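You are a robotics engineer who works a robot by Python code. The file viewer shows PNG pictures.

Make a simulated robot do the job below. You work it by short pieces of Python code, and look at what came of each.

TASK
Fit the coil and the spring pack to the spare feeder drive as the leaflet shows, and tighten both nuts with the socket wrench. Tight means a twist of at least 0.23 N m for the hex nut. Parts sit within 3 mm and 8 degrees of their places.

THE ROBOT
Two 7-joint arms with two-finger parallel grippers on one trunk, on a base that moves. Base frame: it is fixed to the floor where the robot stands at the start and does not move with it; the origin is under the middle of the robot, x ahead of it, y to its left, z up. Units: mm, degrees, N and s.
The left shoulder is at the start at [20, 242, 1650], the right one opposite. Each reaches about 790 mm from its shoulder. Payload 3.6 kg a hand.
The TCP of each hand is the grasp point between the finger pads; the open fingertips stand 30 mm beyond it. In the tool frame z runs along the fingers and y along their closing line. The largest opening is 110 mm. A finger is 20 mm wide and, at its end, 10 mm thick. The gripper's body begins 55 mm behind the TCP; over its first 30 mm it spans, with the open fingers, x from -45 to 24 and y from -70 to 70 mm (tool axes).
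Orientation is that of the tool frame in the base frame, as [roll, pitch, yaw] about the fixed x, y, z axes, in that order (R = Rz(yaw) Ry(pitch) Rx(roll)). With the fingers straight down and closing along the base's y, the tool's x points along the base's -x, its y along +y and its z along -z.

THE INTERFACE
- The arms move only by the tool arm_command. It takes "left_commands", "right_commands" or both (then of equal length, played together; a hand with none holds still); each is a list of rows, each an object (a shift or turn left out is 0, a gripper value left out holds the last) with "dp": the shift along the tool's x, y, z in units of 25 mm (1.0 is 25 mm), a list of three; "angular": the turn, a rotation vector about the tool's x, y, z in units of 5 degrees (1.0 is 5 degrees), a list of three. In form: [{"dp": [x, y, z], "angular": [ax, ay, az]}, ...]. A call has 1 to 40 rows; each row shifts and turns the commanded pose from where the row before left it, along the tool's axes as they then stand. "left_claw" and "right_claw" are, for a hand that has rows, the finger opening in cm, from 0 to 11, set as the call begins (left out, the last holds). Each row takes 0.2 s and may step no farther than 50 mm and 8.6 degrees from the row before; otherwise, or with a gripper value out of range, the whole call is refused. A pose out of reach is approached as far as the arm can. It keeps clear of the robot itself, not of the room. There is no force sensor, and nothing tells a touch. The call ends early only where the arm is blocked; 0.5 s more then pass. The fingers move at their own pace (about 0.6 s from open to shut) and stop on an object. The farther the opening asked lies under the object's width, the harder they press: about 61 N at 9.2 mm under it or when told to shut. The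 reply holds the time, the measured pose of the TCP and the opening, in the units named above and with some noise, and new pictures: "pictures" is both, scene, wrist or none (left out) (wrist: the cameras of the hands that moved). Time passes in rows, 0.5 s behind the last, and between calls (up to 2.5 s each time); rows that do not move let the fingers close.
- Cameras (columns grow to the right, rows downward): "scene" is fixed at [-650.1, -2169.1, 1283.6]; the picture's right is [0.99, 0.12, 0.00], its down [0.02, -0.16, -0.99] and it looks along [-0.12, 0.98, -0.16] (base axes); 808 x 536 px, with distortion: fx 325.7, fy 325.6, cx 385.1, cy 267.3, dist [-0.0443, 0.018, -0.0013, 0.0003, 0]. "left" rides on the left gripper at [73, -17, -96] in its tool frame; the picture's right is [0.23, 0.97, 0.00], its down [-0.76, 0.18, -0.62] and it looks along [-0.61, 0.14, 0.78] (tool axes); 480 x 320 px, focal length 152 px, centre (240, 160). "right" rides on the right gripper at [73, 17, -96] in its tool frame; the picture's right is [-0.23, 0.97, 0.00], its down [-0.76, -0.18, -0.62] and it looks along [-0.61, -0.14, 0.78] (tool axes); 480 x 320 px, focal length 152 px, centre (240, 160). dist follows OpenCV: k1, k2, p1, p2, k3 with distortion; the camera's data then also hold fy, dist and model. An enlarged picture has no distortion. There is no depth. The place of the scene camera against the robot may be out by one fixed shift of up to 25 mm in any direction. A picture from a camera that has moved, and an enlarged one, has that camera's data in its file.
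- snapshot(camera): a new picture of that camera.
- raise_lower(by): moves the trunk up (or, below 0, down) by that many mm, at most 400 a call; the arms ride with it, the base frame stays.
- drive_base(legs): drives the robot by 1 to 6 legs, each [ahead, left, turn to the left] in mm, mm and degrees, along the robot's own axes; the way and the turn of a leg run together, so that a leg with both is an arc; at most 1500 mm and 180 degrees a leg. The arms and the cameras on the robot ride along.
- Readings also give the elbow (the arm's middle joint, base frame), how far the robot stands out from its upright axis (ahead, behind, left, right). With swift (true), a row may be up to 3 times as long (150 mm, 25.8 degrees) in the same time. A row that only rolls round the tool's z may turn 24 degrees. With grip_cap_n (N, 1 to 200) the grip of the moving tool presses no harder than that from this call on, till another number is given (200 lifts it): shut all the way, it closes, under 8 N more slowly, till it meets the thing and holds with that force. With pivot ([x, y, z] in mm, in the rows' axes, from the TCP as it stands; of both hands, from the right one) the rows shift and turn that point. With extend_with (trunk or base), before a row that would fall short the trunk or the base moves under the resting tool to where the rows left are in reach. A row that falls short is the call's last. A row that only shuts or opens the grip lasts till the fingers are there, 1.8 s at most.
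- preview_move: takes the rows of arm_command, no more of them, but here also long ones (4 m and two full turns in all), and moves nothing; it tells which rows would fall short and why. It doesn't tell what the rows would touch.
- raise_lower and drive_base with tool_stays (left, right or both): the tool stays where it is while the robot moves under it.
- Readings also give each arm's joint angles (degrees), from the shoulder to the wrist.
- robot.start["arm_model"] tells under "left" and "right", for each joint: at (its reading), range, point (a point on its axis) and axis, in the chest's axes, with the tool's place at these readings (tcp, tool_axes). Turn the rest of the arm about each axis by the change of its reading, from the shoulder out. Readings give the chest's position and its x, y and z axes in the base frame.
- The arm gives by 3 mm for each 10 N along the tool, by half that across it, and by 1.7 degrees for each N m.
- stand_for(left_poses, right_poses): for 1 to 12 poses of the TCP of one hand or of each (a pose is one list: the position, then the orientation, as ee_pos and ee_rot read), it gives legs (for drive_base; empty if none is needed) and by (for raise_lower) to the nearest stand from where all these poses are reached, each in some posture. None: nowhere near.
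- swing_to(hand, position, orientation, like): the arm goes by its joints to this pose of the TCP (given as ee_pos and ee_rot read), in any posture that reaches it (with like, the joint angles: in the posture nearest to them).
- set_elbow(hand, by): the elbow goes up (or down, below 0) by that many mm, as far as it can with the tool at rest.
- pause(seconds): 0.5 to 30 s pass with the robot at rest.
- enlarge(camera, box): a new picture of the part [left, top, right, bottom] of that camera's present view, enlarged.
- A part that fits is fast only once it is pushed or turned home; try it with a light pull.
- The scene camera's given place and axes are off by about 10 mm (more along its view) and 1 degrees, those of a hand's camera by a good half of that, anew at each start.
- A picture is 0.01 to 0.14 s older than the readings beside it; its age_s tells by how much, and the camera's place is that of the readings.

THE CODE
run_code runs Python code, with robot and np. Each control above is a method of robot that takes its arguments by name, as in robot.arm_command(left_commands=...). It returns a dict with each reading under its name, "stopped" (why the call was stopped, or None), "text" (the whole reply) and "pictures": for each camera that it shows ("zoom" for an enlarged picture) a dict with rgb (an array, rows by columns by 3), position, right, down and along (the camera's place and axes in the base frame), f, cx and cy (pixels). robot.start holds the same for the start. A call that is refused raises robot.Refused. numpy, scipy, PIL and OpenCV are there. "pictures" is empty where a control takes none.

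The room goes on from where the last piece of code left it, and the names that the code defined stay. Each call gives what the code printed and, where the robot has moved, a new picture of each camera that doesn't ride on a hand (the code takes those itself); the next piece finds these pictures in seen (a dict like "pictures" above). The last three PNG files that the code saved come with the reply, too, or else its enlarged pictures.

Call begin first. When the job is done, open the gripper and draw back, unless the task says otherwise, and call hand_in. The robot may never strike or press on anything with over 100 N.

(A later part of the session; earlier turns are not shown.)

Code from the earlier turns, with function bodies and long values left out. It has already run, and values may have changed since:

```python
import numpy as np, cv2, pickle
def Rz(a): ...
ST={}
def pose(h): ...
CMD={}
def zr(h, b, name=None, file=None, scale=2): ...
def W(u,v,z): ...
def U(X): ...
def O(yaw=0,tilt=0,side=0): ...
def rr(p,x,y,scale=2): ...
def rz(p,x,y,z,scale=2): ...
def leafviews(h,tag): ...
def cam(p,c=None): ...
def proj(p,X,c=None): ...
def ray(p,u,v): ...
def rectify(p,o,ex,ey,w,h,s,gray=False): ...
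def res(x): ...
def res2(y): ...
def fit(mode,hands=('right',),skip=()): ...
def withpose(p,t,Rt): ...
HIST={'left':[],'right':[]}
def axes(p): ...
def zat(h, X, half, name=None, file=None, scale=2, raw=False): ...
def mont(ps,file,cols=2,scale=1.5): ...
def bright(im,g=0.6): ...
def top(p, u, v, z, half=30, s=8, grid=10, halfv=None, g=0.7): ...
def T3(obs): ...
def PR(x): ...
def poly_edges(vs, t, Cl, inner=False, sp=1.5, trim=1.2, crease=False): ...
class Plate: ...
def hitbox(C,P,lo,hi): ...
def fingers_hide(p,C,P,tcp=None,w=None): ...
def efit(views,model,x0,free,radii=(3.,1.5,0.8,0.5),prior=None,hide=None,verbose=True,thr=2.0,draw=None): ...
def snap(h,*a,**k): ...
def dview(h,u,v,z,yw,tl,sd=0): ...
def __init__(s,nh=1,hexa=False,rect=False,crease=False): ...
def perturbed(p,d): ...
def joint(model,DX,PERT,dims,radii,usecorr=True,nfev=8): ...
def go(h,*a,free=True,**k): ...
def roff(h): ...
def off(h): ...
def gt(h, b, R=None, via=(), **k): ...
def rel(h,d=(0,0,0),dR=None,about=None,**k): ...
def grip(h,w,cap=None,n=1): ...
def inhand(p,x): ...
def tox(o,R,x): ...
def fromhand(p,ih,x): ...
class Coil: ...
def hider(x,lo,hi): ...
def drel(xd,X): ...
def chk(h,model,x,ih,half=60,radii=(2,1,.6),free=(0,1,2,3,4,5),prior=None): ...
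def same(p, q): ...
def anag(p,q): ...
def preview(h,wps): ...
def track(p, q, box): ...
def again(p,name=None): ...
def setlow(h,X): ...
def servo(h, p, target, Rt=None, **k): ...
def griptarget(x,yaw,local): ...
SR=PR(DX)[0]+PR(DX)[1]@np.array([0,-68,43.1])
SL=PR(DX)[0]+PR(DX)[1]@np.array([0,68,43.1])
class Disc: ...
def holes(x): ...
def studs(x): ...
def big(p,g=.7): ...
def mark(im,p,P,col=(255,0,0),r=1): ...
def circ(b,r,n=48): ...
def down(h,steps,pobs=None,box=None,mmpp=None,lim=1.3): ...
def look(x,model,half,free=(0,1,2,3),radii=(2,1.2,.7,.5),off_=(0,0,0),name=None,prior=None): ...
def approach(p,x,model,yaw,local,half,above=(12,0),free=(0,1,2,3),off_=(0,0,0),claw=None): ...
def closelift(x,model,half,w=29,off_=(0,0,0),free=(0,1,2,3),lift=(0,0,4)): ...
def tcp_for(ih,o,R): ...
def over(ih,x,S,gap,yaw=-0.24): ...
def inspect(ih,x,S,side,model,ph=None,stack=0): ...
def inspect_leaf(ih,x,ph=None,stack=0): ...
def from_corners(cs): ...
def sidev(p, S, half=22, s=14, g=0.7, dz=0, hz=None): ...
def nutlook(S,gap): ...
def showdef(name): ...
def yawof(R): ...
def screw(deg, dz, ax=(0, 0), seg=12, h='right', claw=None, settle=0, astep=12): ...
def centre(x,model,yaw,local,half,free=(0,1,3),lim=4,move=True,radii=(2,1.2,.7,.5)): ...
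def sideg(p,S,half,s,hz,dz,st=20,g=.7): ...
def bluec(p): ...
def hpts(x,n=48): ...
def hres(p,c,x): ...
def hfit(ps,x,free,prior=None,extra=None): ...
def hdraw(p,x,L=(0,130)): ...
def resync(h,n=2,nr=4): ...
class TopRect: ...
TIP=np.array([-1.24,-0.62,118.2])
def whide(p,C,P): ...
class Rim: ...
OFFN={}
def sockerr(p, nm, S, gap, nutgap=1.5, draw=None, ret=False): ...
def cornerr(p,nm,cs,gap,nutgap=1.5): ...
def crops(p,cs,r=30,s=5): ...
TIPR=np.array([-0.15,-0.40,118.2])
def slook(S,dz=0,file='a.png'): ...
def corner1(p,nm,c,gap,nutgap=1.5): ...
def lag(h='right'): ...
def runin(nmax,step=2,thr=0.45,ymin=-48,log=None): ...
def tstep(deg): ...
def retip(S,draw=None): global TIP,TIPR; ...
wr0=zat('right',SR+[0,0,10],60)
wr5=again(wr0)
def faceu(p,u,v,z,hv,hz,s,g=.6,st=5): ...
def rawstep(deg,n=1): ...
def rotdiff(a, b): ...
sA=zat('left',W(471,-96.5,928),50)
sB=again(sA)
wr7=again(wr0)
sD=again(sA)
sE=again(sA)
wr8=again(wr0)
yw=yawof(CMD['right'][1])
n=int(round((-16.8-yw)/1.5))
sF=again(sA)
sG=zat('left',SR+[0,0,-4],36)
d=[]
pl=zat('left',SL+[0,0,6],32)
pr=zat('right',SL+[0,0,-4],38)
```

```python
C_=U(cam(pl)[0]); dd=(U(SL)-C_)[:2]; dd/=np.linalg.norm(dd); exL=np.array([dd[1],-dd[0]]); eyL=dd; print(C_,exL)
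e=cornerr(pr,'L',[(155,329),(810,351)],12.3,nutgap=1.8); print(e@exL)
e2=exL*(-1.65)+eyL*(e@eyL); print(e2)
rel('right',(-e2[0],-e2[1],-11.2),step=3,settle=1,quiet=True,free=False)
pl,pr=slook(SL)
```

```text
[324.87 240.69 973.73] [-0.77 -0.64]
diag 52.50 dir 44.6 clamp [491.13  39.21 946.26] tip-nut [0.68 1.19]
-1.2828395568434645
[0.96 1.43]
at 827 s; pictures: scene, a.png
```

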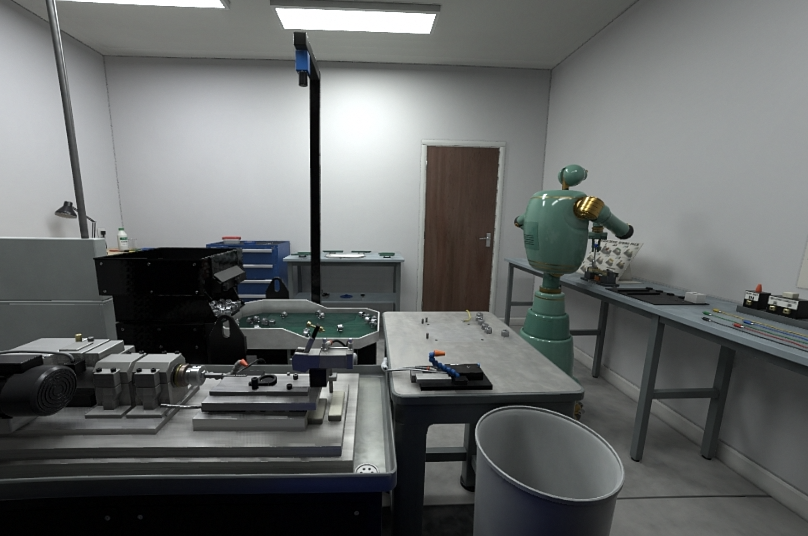

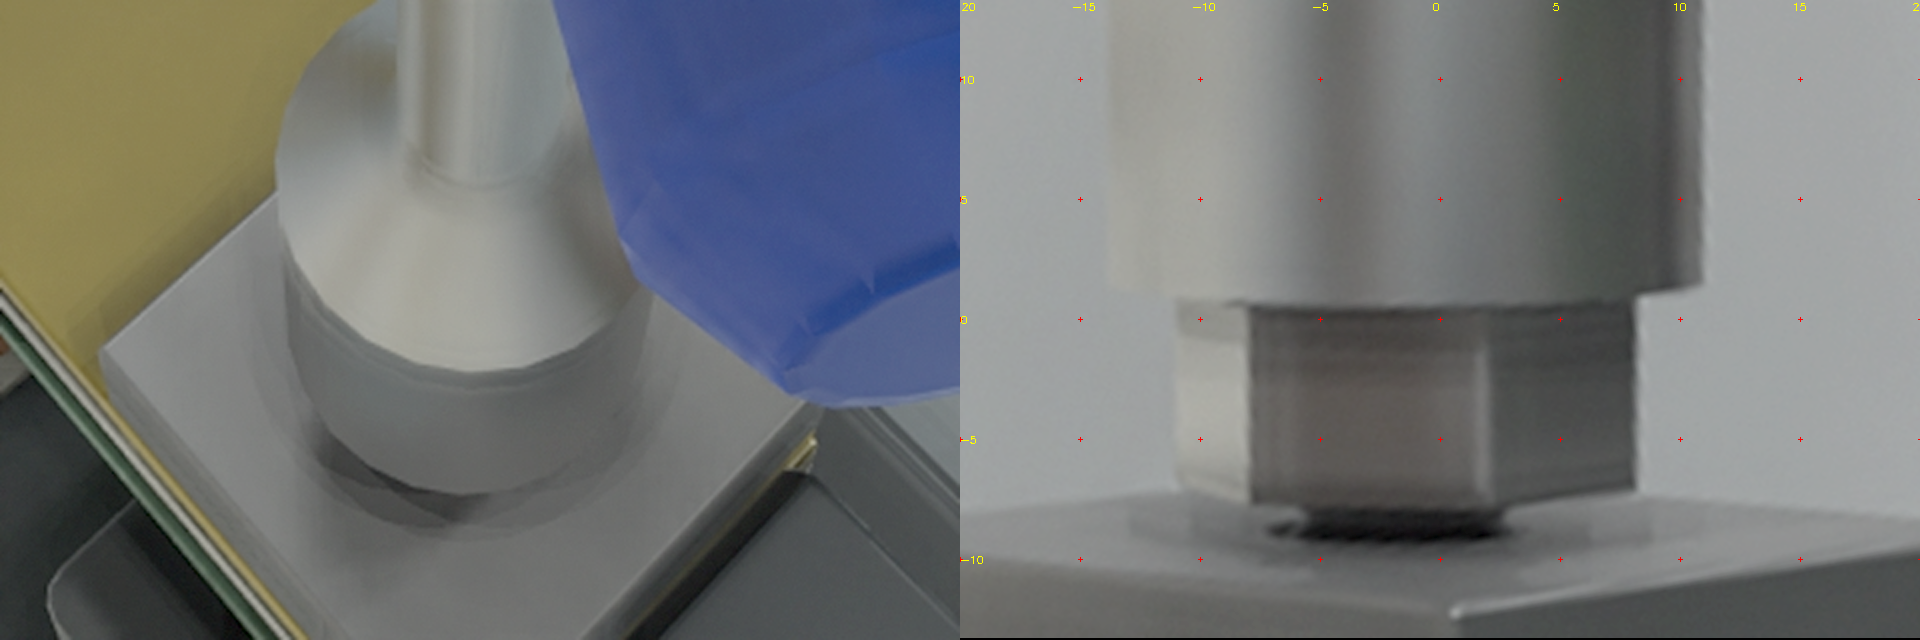

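```python
e=corner1(pr,'L',(103,353),0.5,nutgap=1.8); print(e@exL,e@eyL)
e2=eyL*(e@eyL)
if np.linalg.norm(e2)>0.25: rel('right',(-e2[0],-e2[1],0),step=2,settle=1,quiet=True,free=False)
down('right',[1,1,1])
pl,pr=slook(SL)
```

```text
corner [509.36  21.31 946.36] tip-nut [ 0.27 -0.89]
0.35293467613971646 0.8568209558026539
cmd 1.0 read z 1073.9 (lag -0.5) moved 2.60 rot [179.9, 0.0, 69.1]
cmd 2.0 read z 1073.8 (lag 0.4) moved 0.65 rot [179.9, 0.1, 69.1]
cmd 3.0 read z 1071.9 (lag -0.5) moved 2.08 rot [179.8, -0.2, 69.1]
at 830 s; pictures: scene, a.png
```

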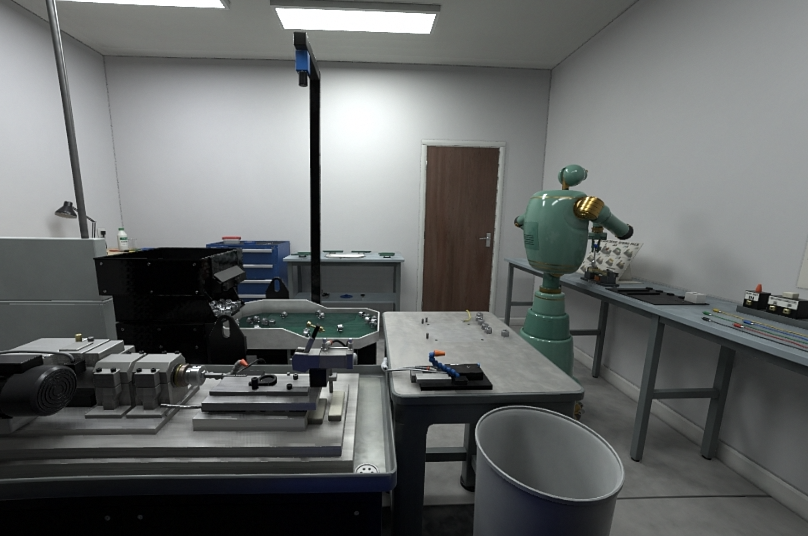

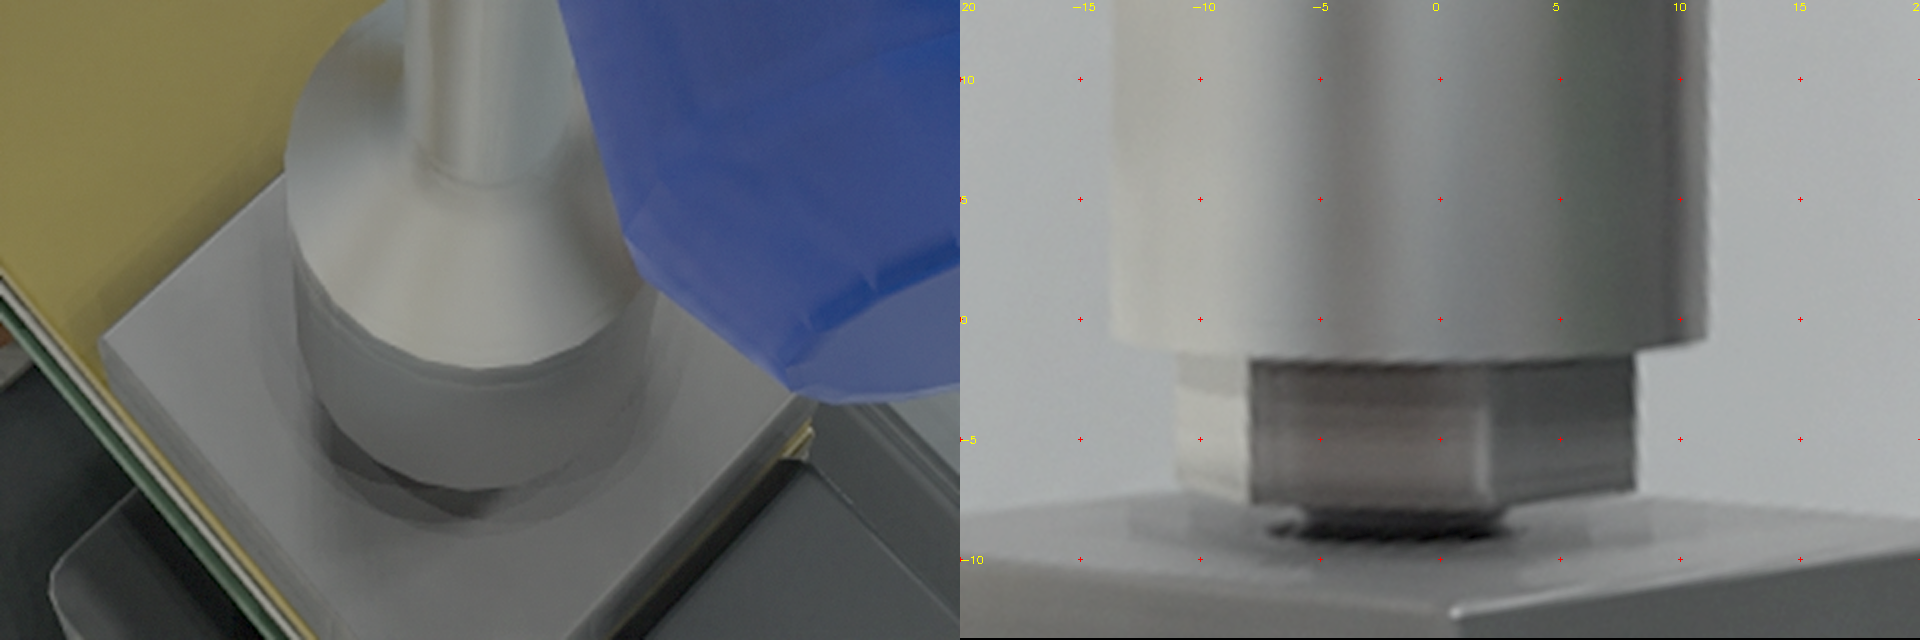

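```python
rel('right',(0,0,-4.2),step=1.5,settle=1,quiet=True,free=False)
wL0=zat('left',SL+[0,0,2],30); wr0=zat('right',SL+[0,0,10],60); ims=[sidev(wL0,SL,15,16,hz=12,dz=-2)]
ok=True
for k in range(3):
    screw(-90,-0.375,ax=TIP[:2],seg=6,astep=6)
    ims.append(sidev(again(wL0),SL,15,16,hz=12,dz=-2))
    if lag()>0.6 or ST['right_grip_width']>18: ok=False; break
mont(ims,'b.png',4,1)
if ok:
    screw(2.3,0,ax=TIP[:2])
    rel('right',(0,0,9.8),step=2.5,settle=1,quiet=True,free=False)
    screw(300,0,ax=TIP[:2],seg=16,astep=8,settle=1)
    retip(SL); pl,pr=slook(SL)
```

```text
yaw 149.6 rot err [0.07 0.08 0.13] pos [ 490.3   39.1 1067.2] poserr [ 0.4 -0.2 -0.6] w 17.6 q7 -18.9 t 833.9
yaw 59.7 rot err [ 0.17 -0.42  0.23] pos [ 489.5   37.4 1068.4] poserr [ 0.1 -0.9  1. ] w 17.6 q7 65.8 t 837.2
yaw -30.7 rot err [ 0.1   0.07 -0.17] pos [ 488.3   38.2 1066.5] poserr [-0.1 -0.6 -0.6] w 17.6 q7 148.9 t 840.5
yaw -28.3 rot err [ 0.1   0.07 -0.07] pos [ 488.2   37.9 1066.7] poserr [-0.2 -0.8 -0.4] w 17.6 q7 146.8 t 841.1
yaw -88.6 rot err [-0.22  0.09 -0.37] pos [ 489.3   39.3 1076.8] poserr [ 0.8 -0.2 -0.1] w 17.6 q7 -132.8 t 850.1
rim [ -1.1    1.48 118.19] score 48
at 850 s; pictures: scene, b.png, a.png
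```

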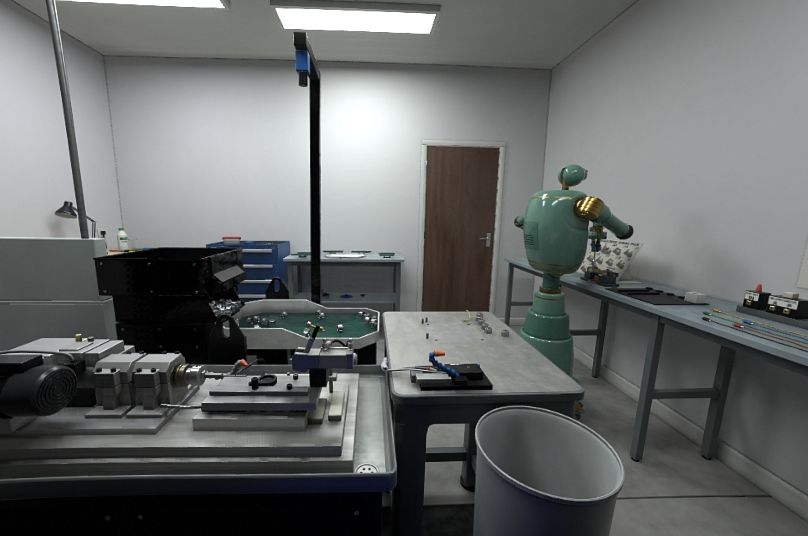

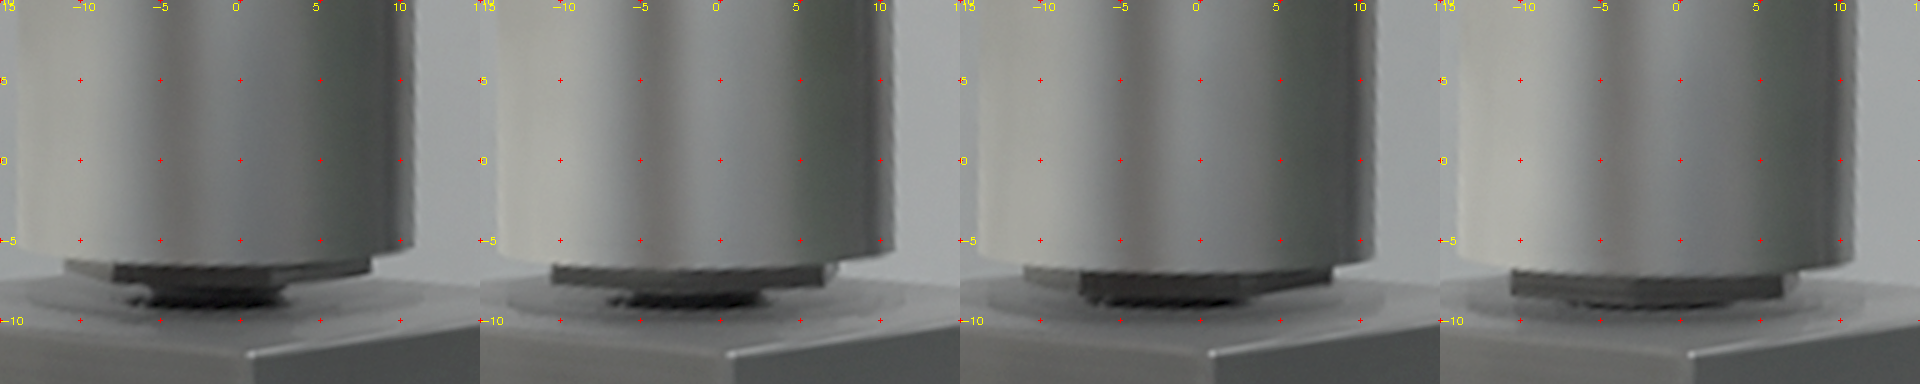

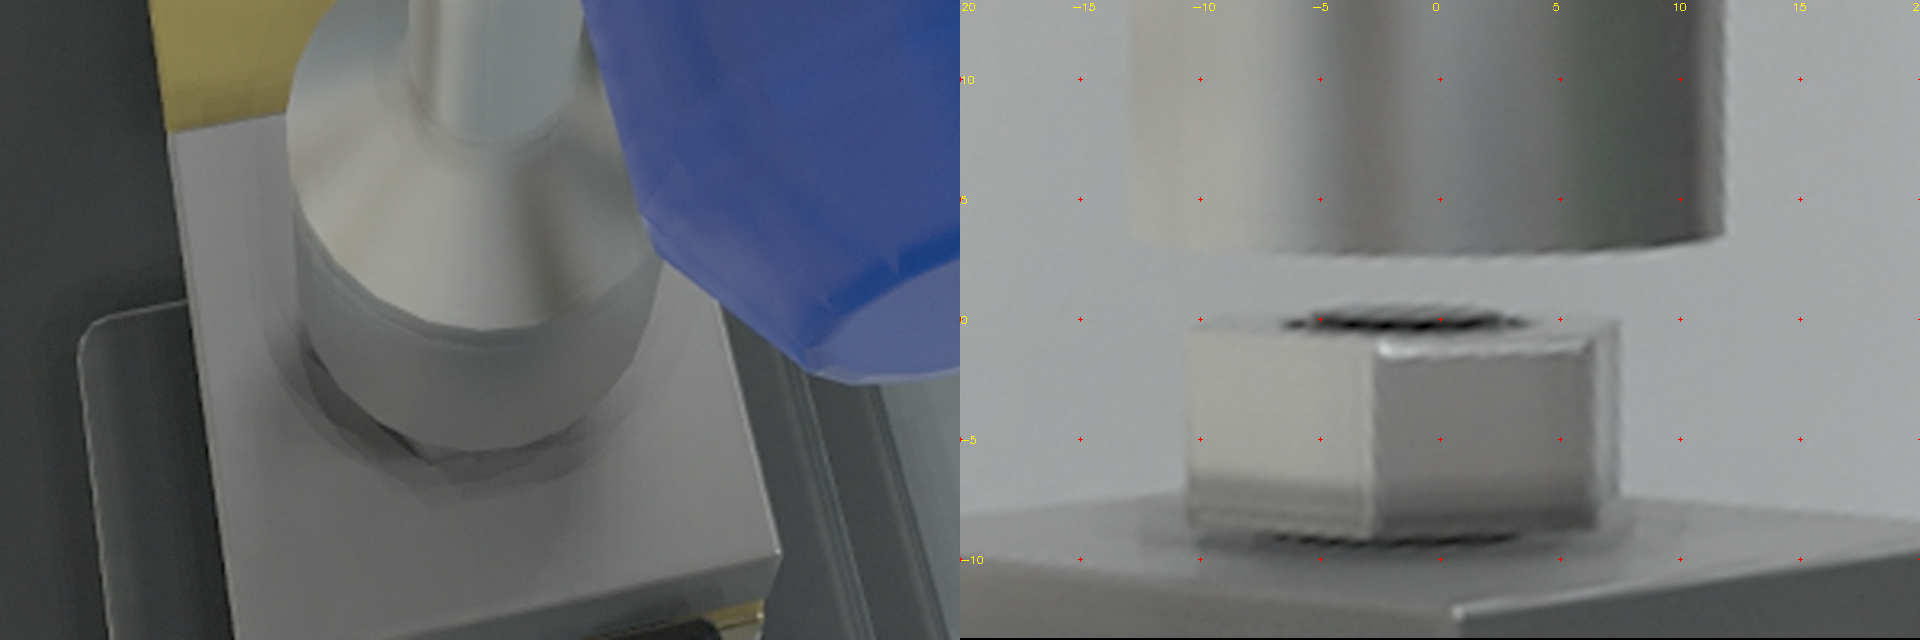

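```python
e=cornerr(pr,'L',[(172,133),(781,553)],3.7,nutgap=0.6); print(e@exL,e@eyL)
e2=exL*1.0+eyL*(e@eyL); print(e2)
rel('right',(-e2[0],-e2[1],-2.8),dR=Rz(1.3),step=3,settle=1,quiet=True,free=False)
pl,pr=slook(SL)
```

```text
diag 52.67 dir 44.7 clamp [490.84  39.21 946.31] tip-nut [-0.66 -0.71]
0.9608573725804233 0.12333657935277638
[-0.69 -0.73]
at 851 s; pictures: scene, a.png
```

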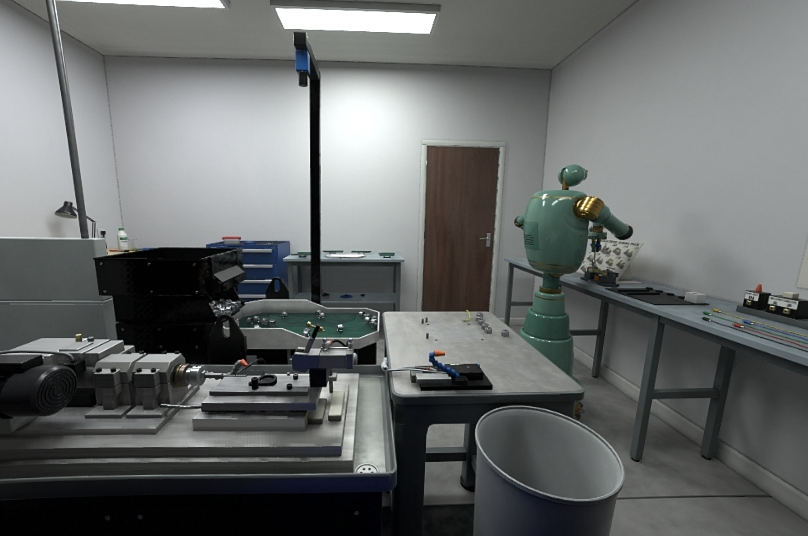

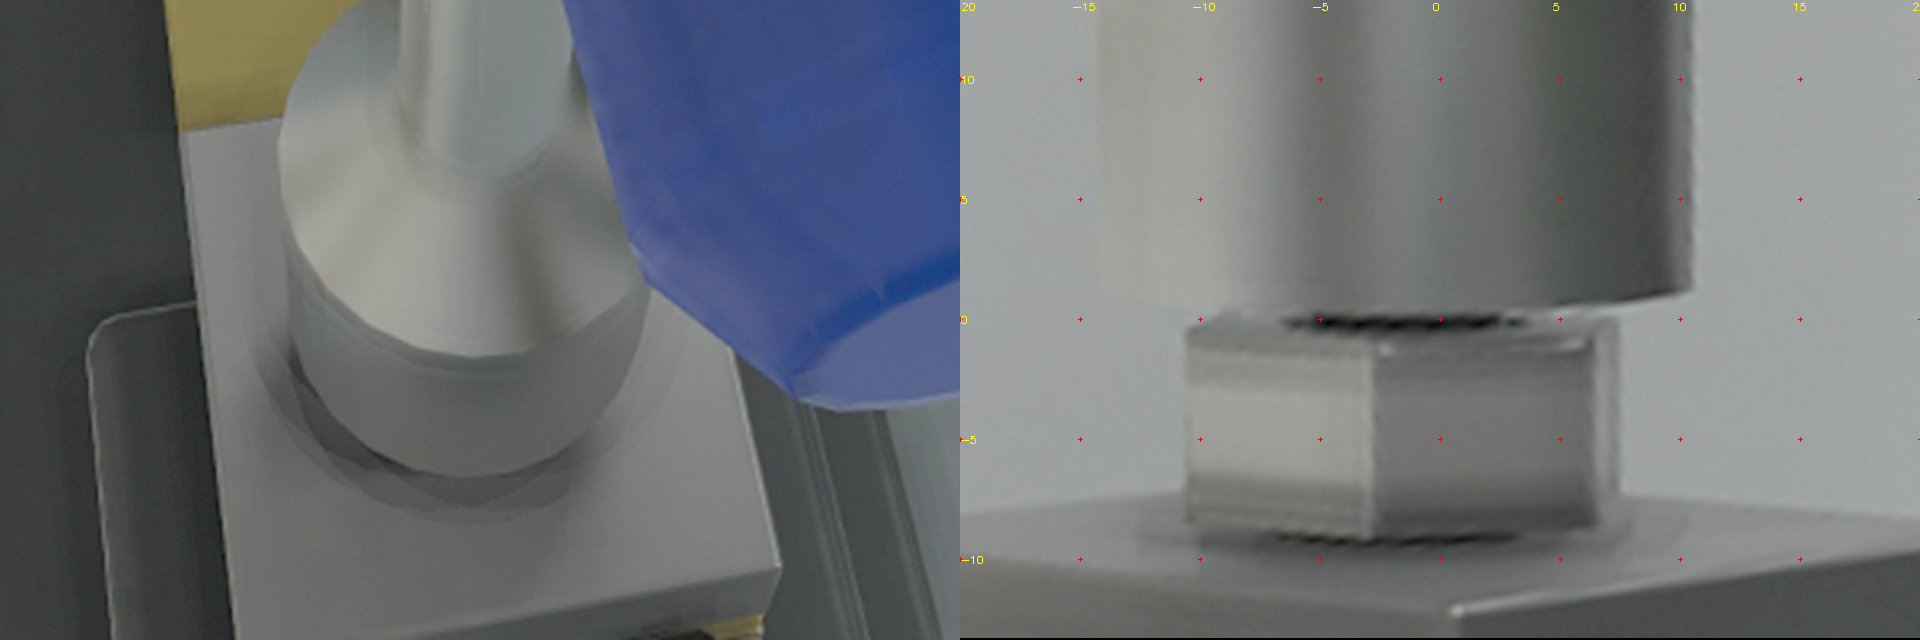

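```python
e=cornerr(pr,'L',[(179,133),(782,568)],1.3,nutgap=0.6); print(e@exL,e@eyL)
e2=exL*(-0.25)+eyL*(e@eyL); print(e2)
rel('right',(-e2[0],-e2[1],-0.8),step=3,settle=1,quiet=True,free=False)
down('right',[1,1,1])
pl,pr=slook(SL)
```

```text
diag 52.99 dir 44.7 clamp [490.98  39.54 945.88] tip-nut [ 0.4  -0.17]
-0.20203487975642997 0.3885489483855211
[ 0.44 -0.14]
cmd 1.0 read z 1073.2 (lag 0.9) moved 1.03 rot [179.9, 0.1, 102.8]
cmd 2.0 read z 1072.6 (lag 1.3) moved 1.20 rot [179.9, 0.0, 102.8]
cmd 3.0 read z 1071.0 (lag 0.7) moved 1.93 rot [-180.0, 0.1, 102.8]
at 853 s; pictures: scene, a.png
```

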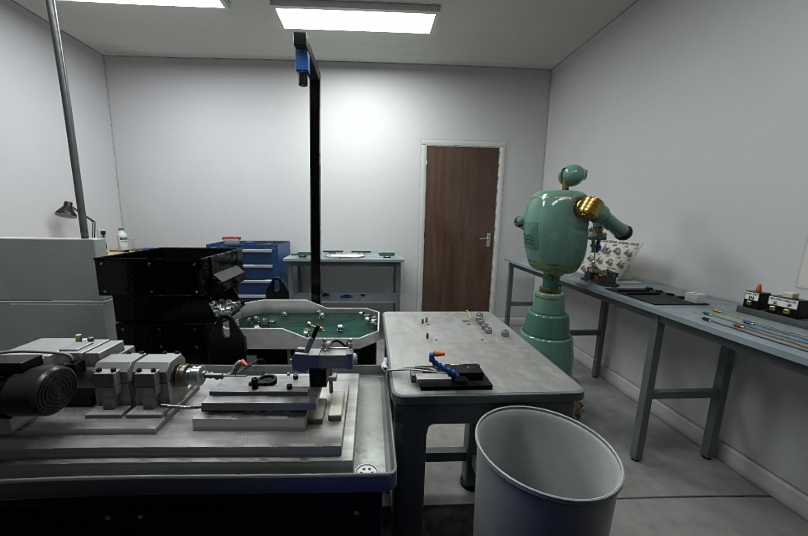

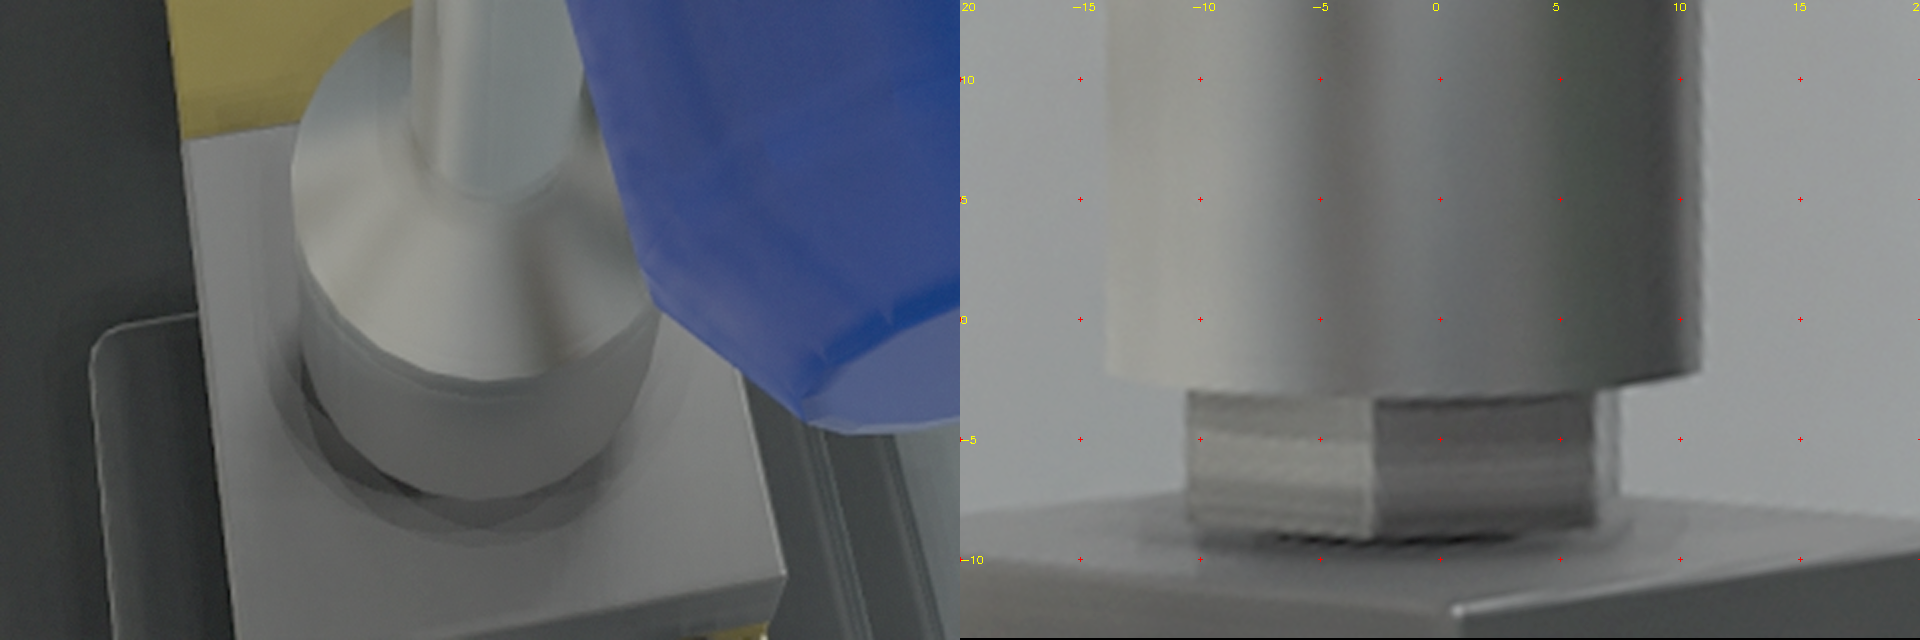

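```python
open('h24.py','a').write('''
def runin(nmax,step=2,thr=0.6,ymin=-48):
    log=[]; w0=ST['right_grip_width']
    for k in range(nmax):
        y=yawof(CMD['right'][1]); y=y+360 if y<-60 else y
        if y-step<ymin: print('end of stroke'); break
        l=tstep(step); log.append((round(y-step,1),round(l,2)))
        if l>thr or ST['right_grip_width']>w0+0.25: print('rise'); break
    print(' '.join('%.0f:%.1f'%a for a in log),'w',ST['right_grip_width'],'t',ST['time_s']); return log
''')
exec(open('h24.py').read())
rel('right',(0,0,-4.2),step=1.5,settle=1,quiet=True,free=False)
wL0=zat('left',SL+[0,0,-4],36); wr0=zat('right',SL+[0,0,10],60); ims=[sidev(wL0,SL,30,16,hz=15,dz=-6)]
ok=True
for k in range(3):
    screw(-60,-0.2,ax=(TIP[0]*.5,TIP[1]*.5),seg=6,astep=6)
    if lag()>0.6 or ST['right_grip_width']>17.9: ok=False; break
ims.append(sidev(again(wL0),SL,30,16,hz=15,dz=-6))
if ok: LR=runin(20,step=3)
ims.append(sidev(again(wL0),SL,30,16,hz=15,dz=-6)); wr1=again(wr0); print(U(pose('right')[0]))
mont(ims+[big(wr1,.6)],'a.png',2,1)
```

```text
yaw -147.1 rot err [ 0.09 -0.05 -0.17] pos [ 490.    40.6 1067. ] poserr [0.9 0.8 1.1] w 17.6 q7 -79.7 t 856.3
yaw 152.6 rot err [ 0.29 -0.19 -0.47] pos [ 490.1   40.5 1066.8] poserr [1.2 1.3 1.1] w 17.6 q7 -23.1 t 858.6
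yaw 92.8 rot err [ 0.15 -0.2  -0.27] pos [ 488.9   38.6 1067.6] poserr [ 0.8 -0.6  2.1] w 17.6 q7 33.2 t 861.1
90:-0.2 87:0.0 84:0.0 81:0.0 78:0.0 75:0.0 72:-0.1 69:0.0 66:-0.3 63:0.0 60:0.0 57:-0.3 54:0.0 51:0.0 48:0.0 45:-0.1 42:-0.1 39:0.1 36:0.0 33:-0.1 w 17.6 t 872.3
[ 489.39   38.91 1065.7 ]
at 872 s; pictures: scene, a.png
```

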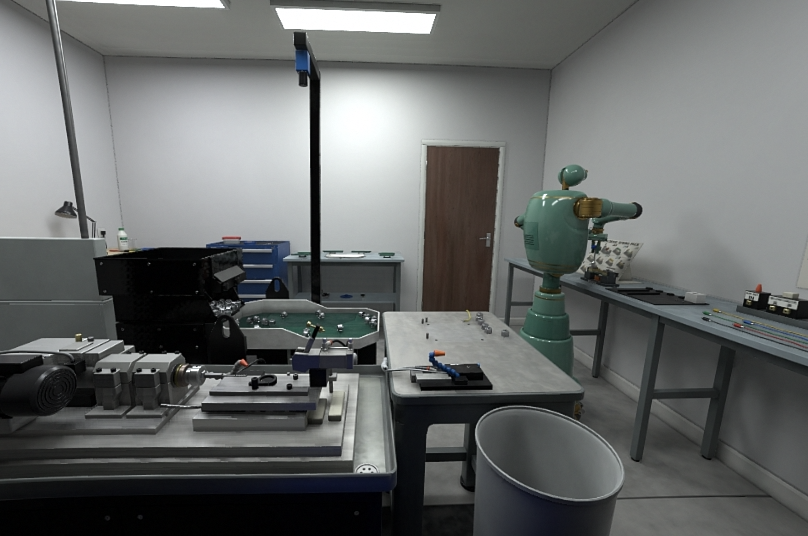

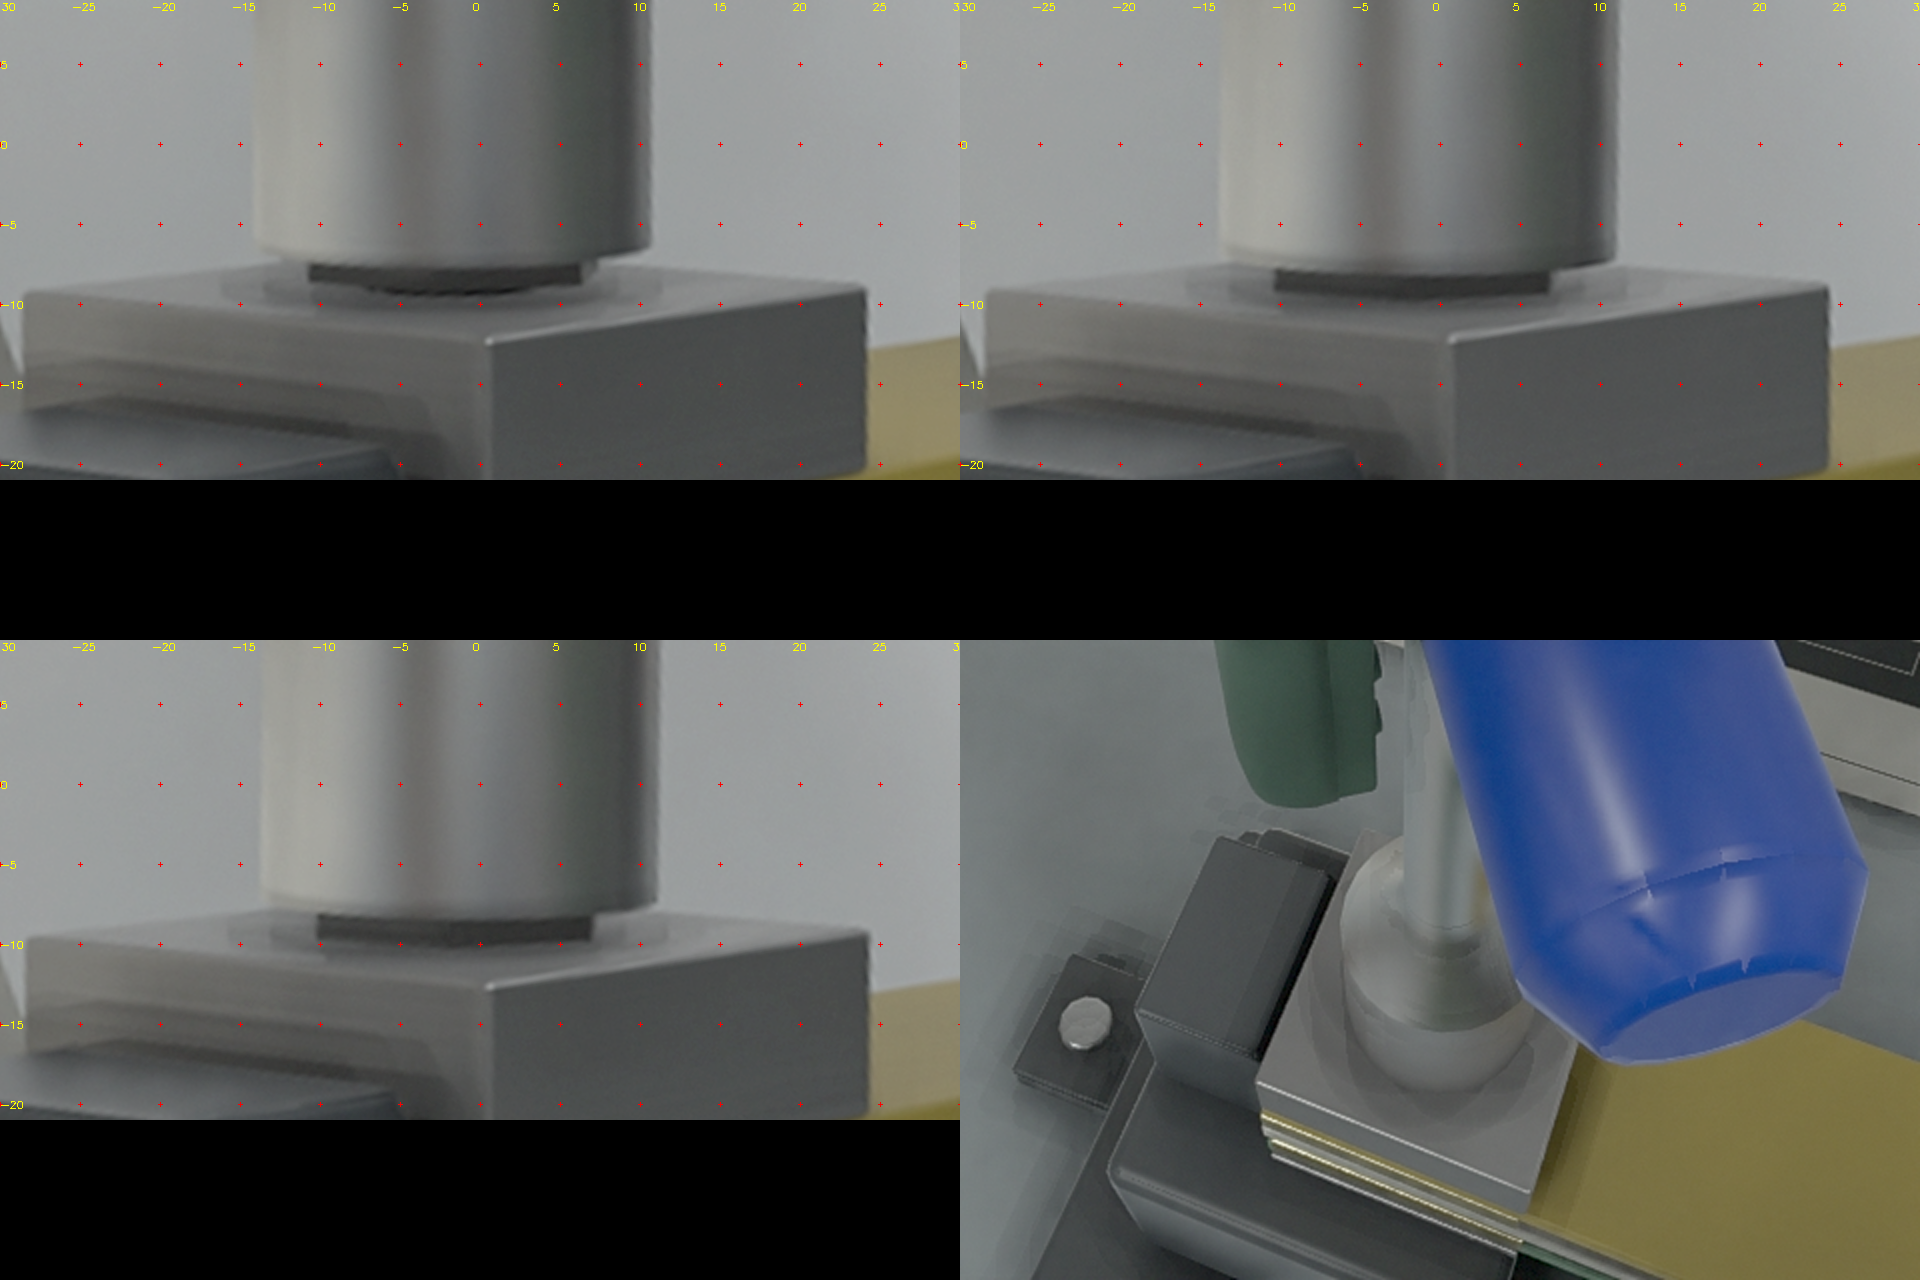

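```python
LR=runin(27,step=3,thr=0.5)
wL2=again(wL0); wr2=again(wr0); print(U(pose('right')[0]))
mont([sidev(wL2,SL,30,16,hz=20,dz=-6),big(wr2,.6)],'a.png',2,1)
```

```text
30:0.0 27:0.0 24:0.1 21:-0.2 18:0.2 15:-0.3 12:-0.1 9:0.0 6:-0.1 3:0.0 0:0.1 -3:-0.3 -6:-0.4 -9:-0.2 -12:0.0 -15:0.3 -18:-0.2 -21:0.1 -24:0.2 -27:-0.3 -30:0.1 -33:-0.1 -36:0.0 -39:0.0 -42:-0.2 -45:-0.1 -48:0.2 w 17.6 t 886.6
[ 490.18   38.77 1066.1 ]
at 887 s; pictures: scene, a.png
```

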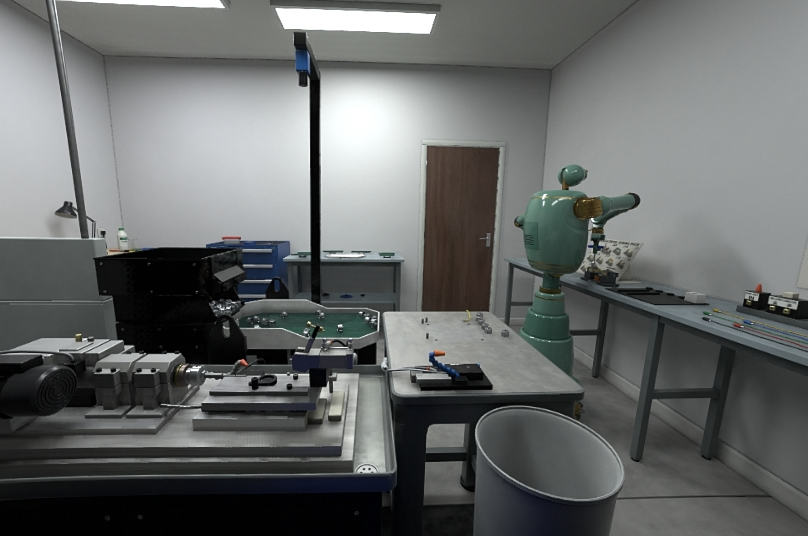

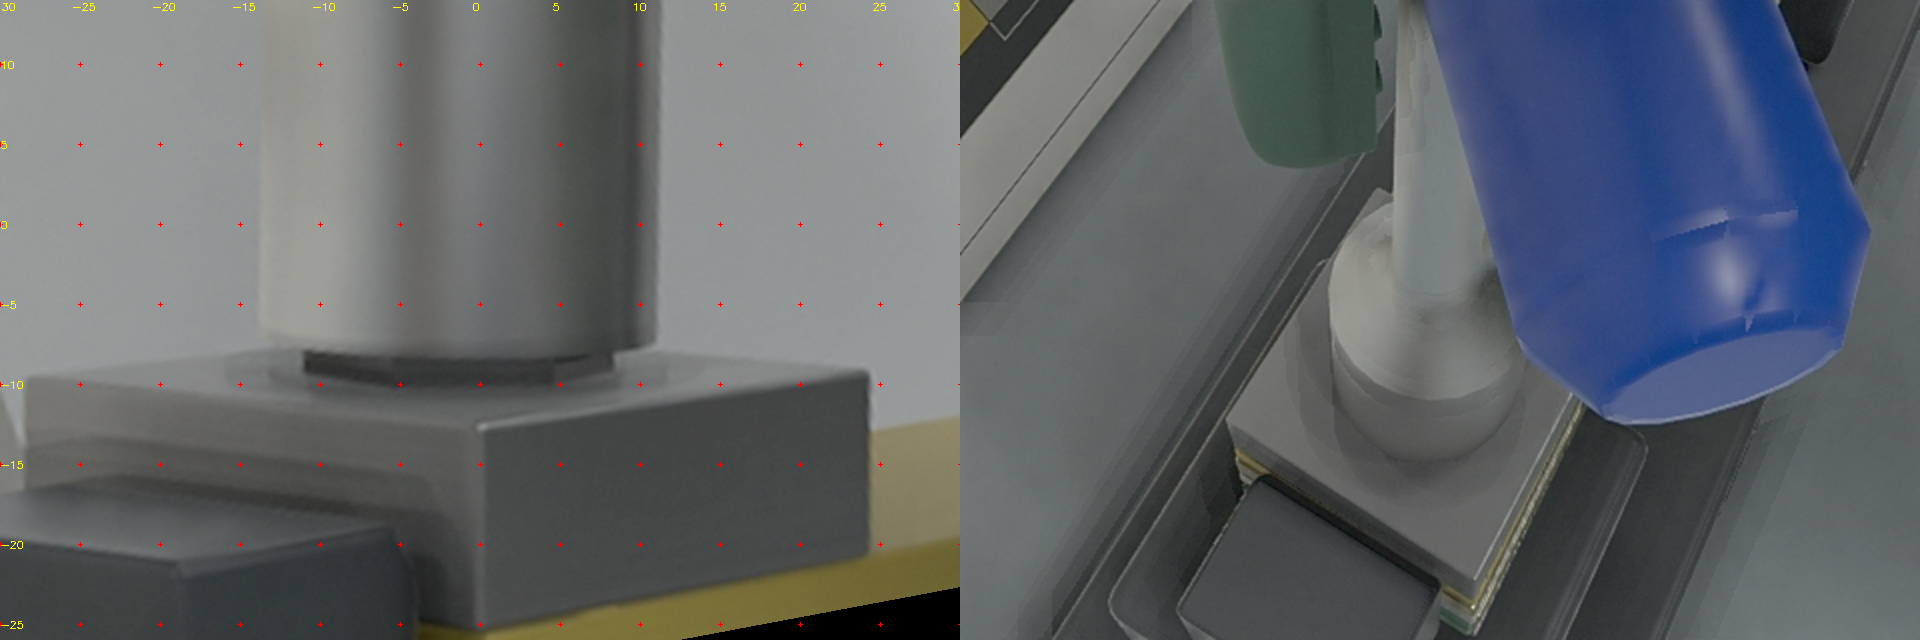

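```python
screw(2.8,0,ax=(0,0))
rel('right',(0,0,10.3),step=2.5,settle=1,quiet=True,free=False)
retip(SL)
screw(240,0,ax=TIP[:2],seg=16,astep=8,settle=1)
retip(SL); pl,pr=slook(SL)
```

```text
yaw -45.2 rot err [-0.   -0.12 -0.07] pos [ 489.3   38.2 1068.4] poserr [ 1.1 -0.9  2.9] w 17.6 q7 159.3 t 887.3
rim [ -0.56   1.9  118.2 ] score 47
yaw -165.4 rot err [-0.01  0.33 -0.27] pos [ 492.5   41.8 1077.1] poserr [1.5 0.2 1.3] w 17.6 q7 -61.3 t 894.9
rim [ -0.54   1.92 118.2 ] score 50
at 895 s; pictures: scene, a.png
```

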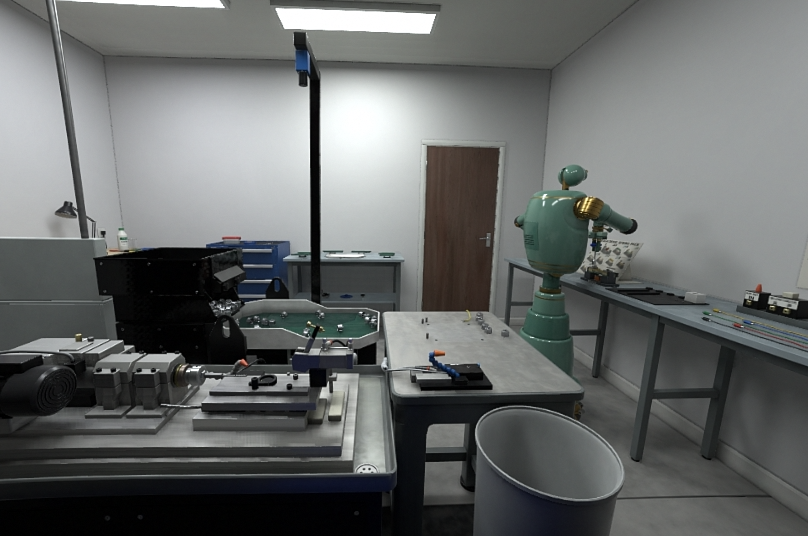

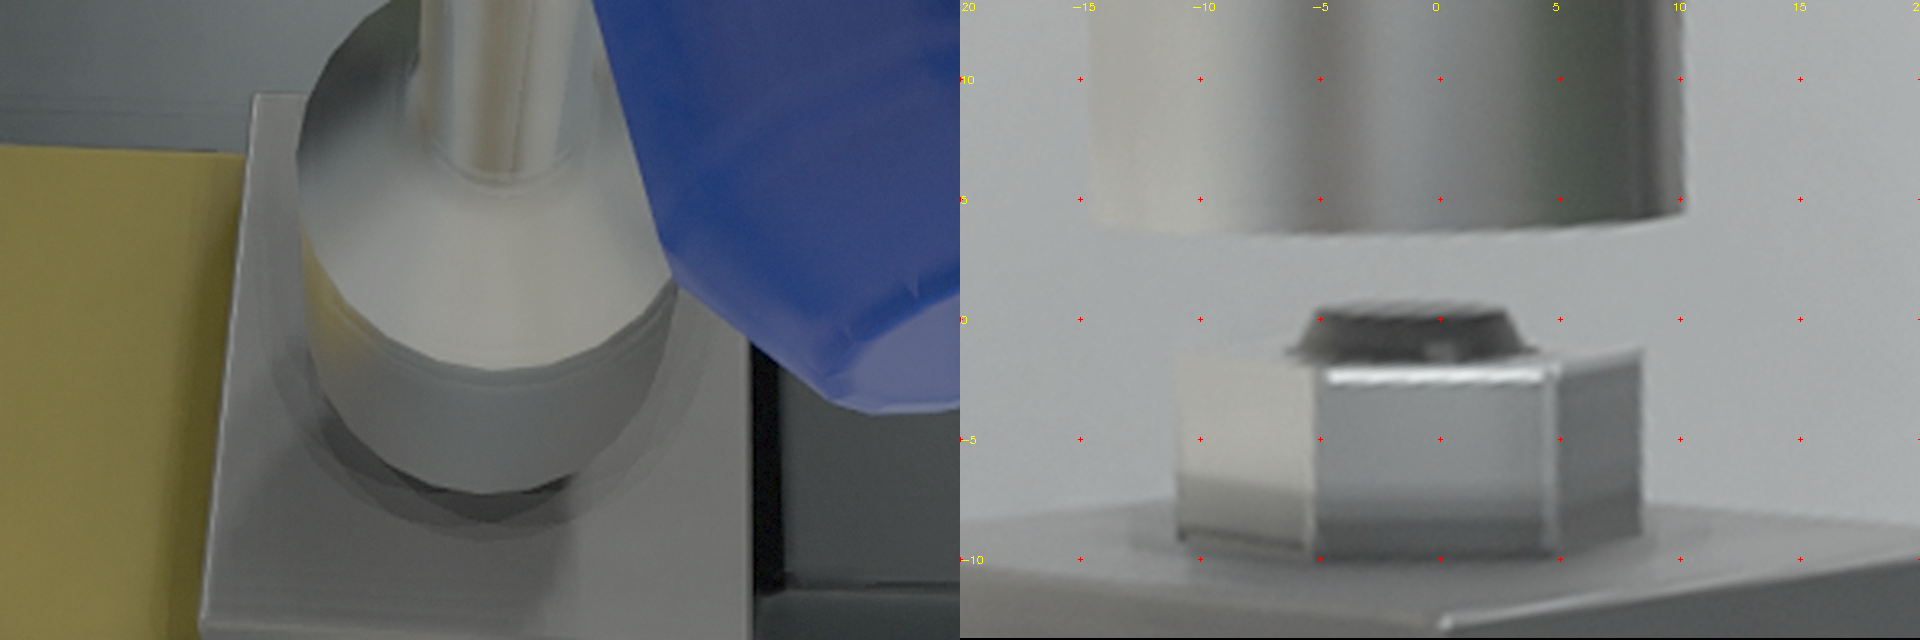

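```python
open('h24.py','a').write('''
def corner2(p,nm,cs,gap,nutgap=0):
    # two neighbouring corners of the clamp
    t,Rt=p['tcp']; tp=U(t+Rt@TIPR); z=tp[2]-gap-8-nutgap; s=U(SR if nm=='R' else SL)
    a,b=[U(rz(p,*c,z))[:2] for c in cs]; m=(a+b)/2; d=(b-a)/np.linalg.norm(b-a); n=np.array([-d[1],d[0]]); n*=np.sign(n@(s[:2]-m))
    e=tp[:2]-(m+n*18.65)-OFFN[nm][0]; print('side %.2f dir %.1f tip-nut %s'%(np.linalg.norm(a-b),(np.degrees(np.arctan2(d[1],d[0]))+45)%90-45,e.round(2))); return e
''')
exec(open('h24.py').read())
e=corner2(pr,'L',[(254,94),(201,628)],5.65); print(e@exL,e@eyL)
e2=exL*(-0.87)+eyL*(e@eyL); print(e2)
rel('right',(-e2[0],-e2[1],-4.6),dR=Rz(0.8),step=3,settle=1,quiet=True,free=False)
pl,pr=slook(SL)
```

```text
side 37.65 dir -1.1 tip-nut [0.29 1.95]
-1.461315973444325 -1.3237824746289857
[-0.17  1.57]
at 896 s; pictures: scene, a.png
```

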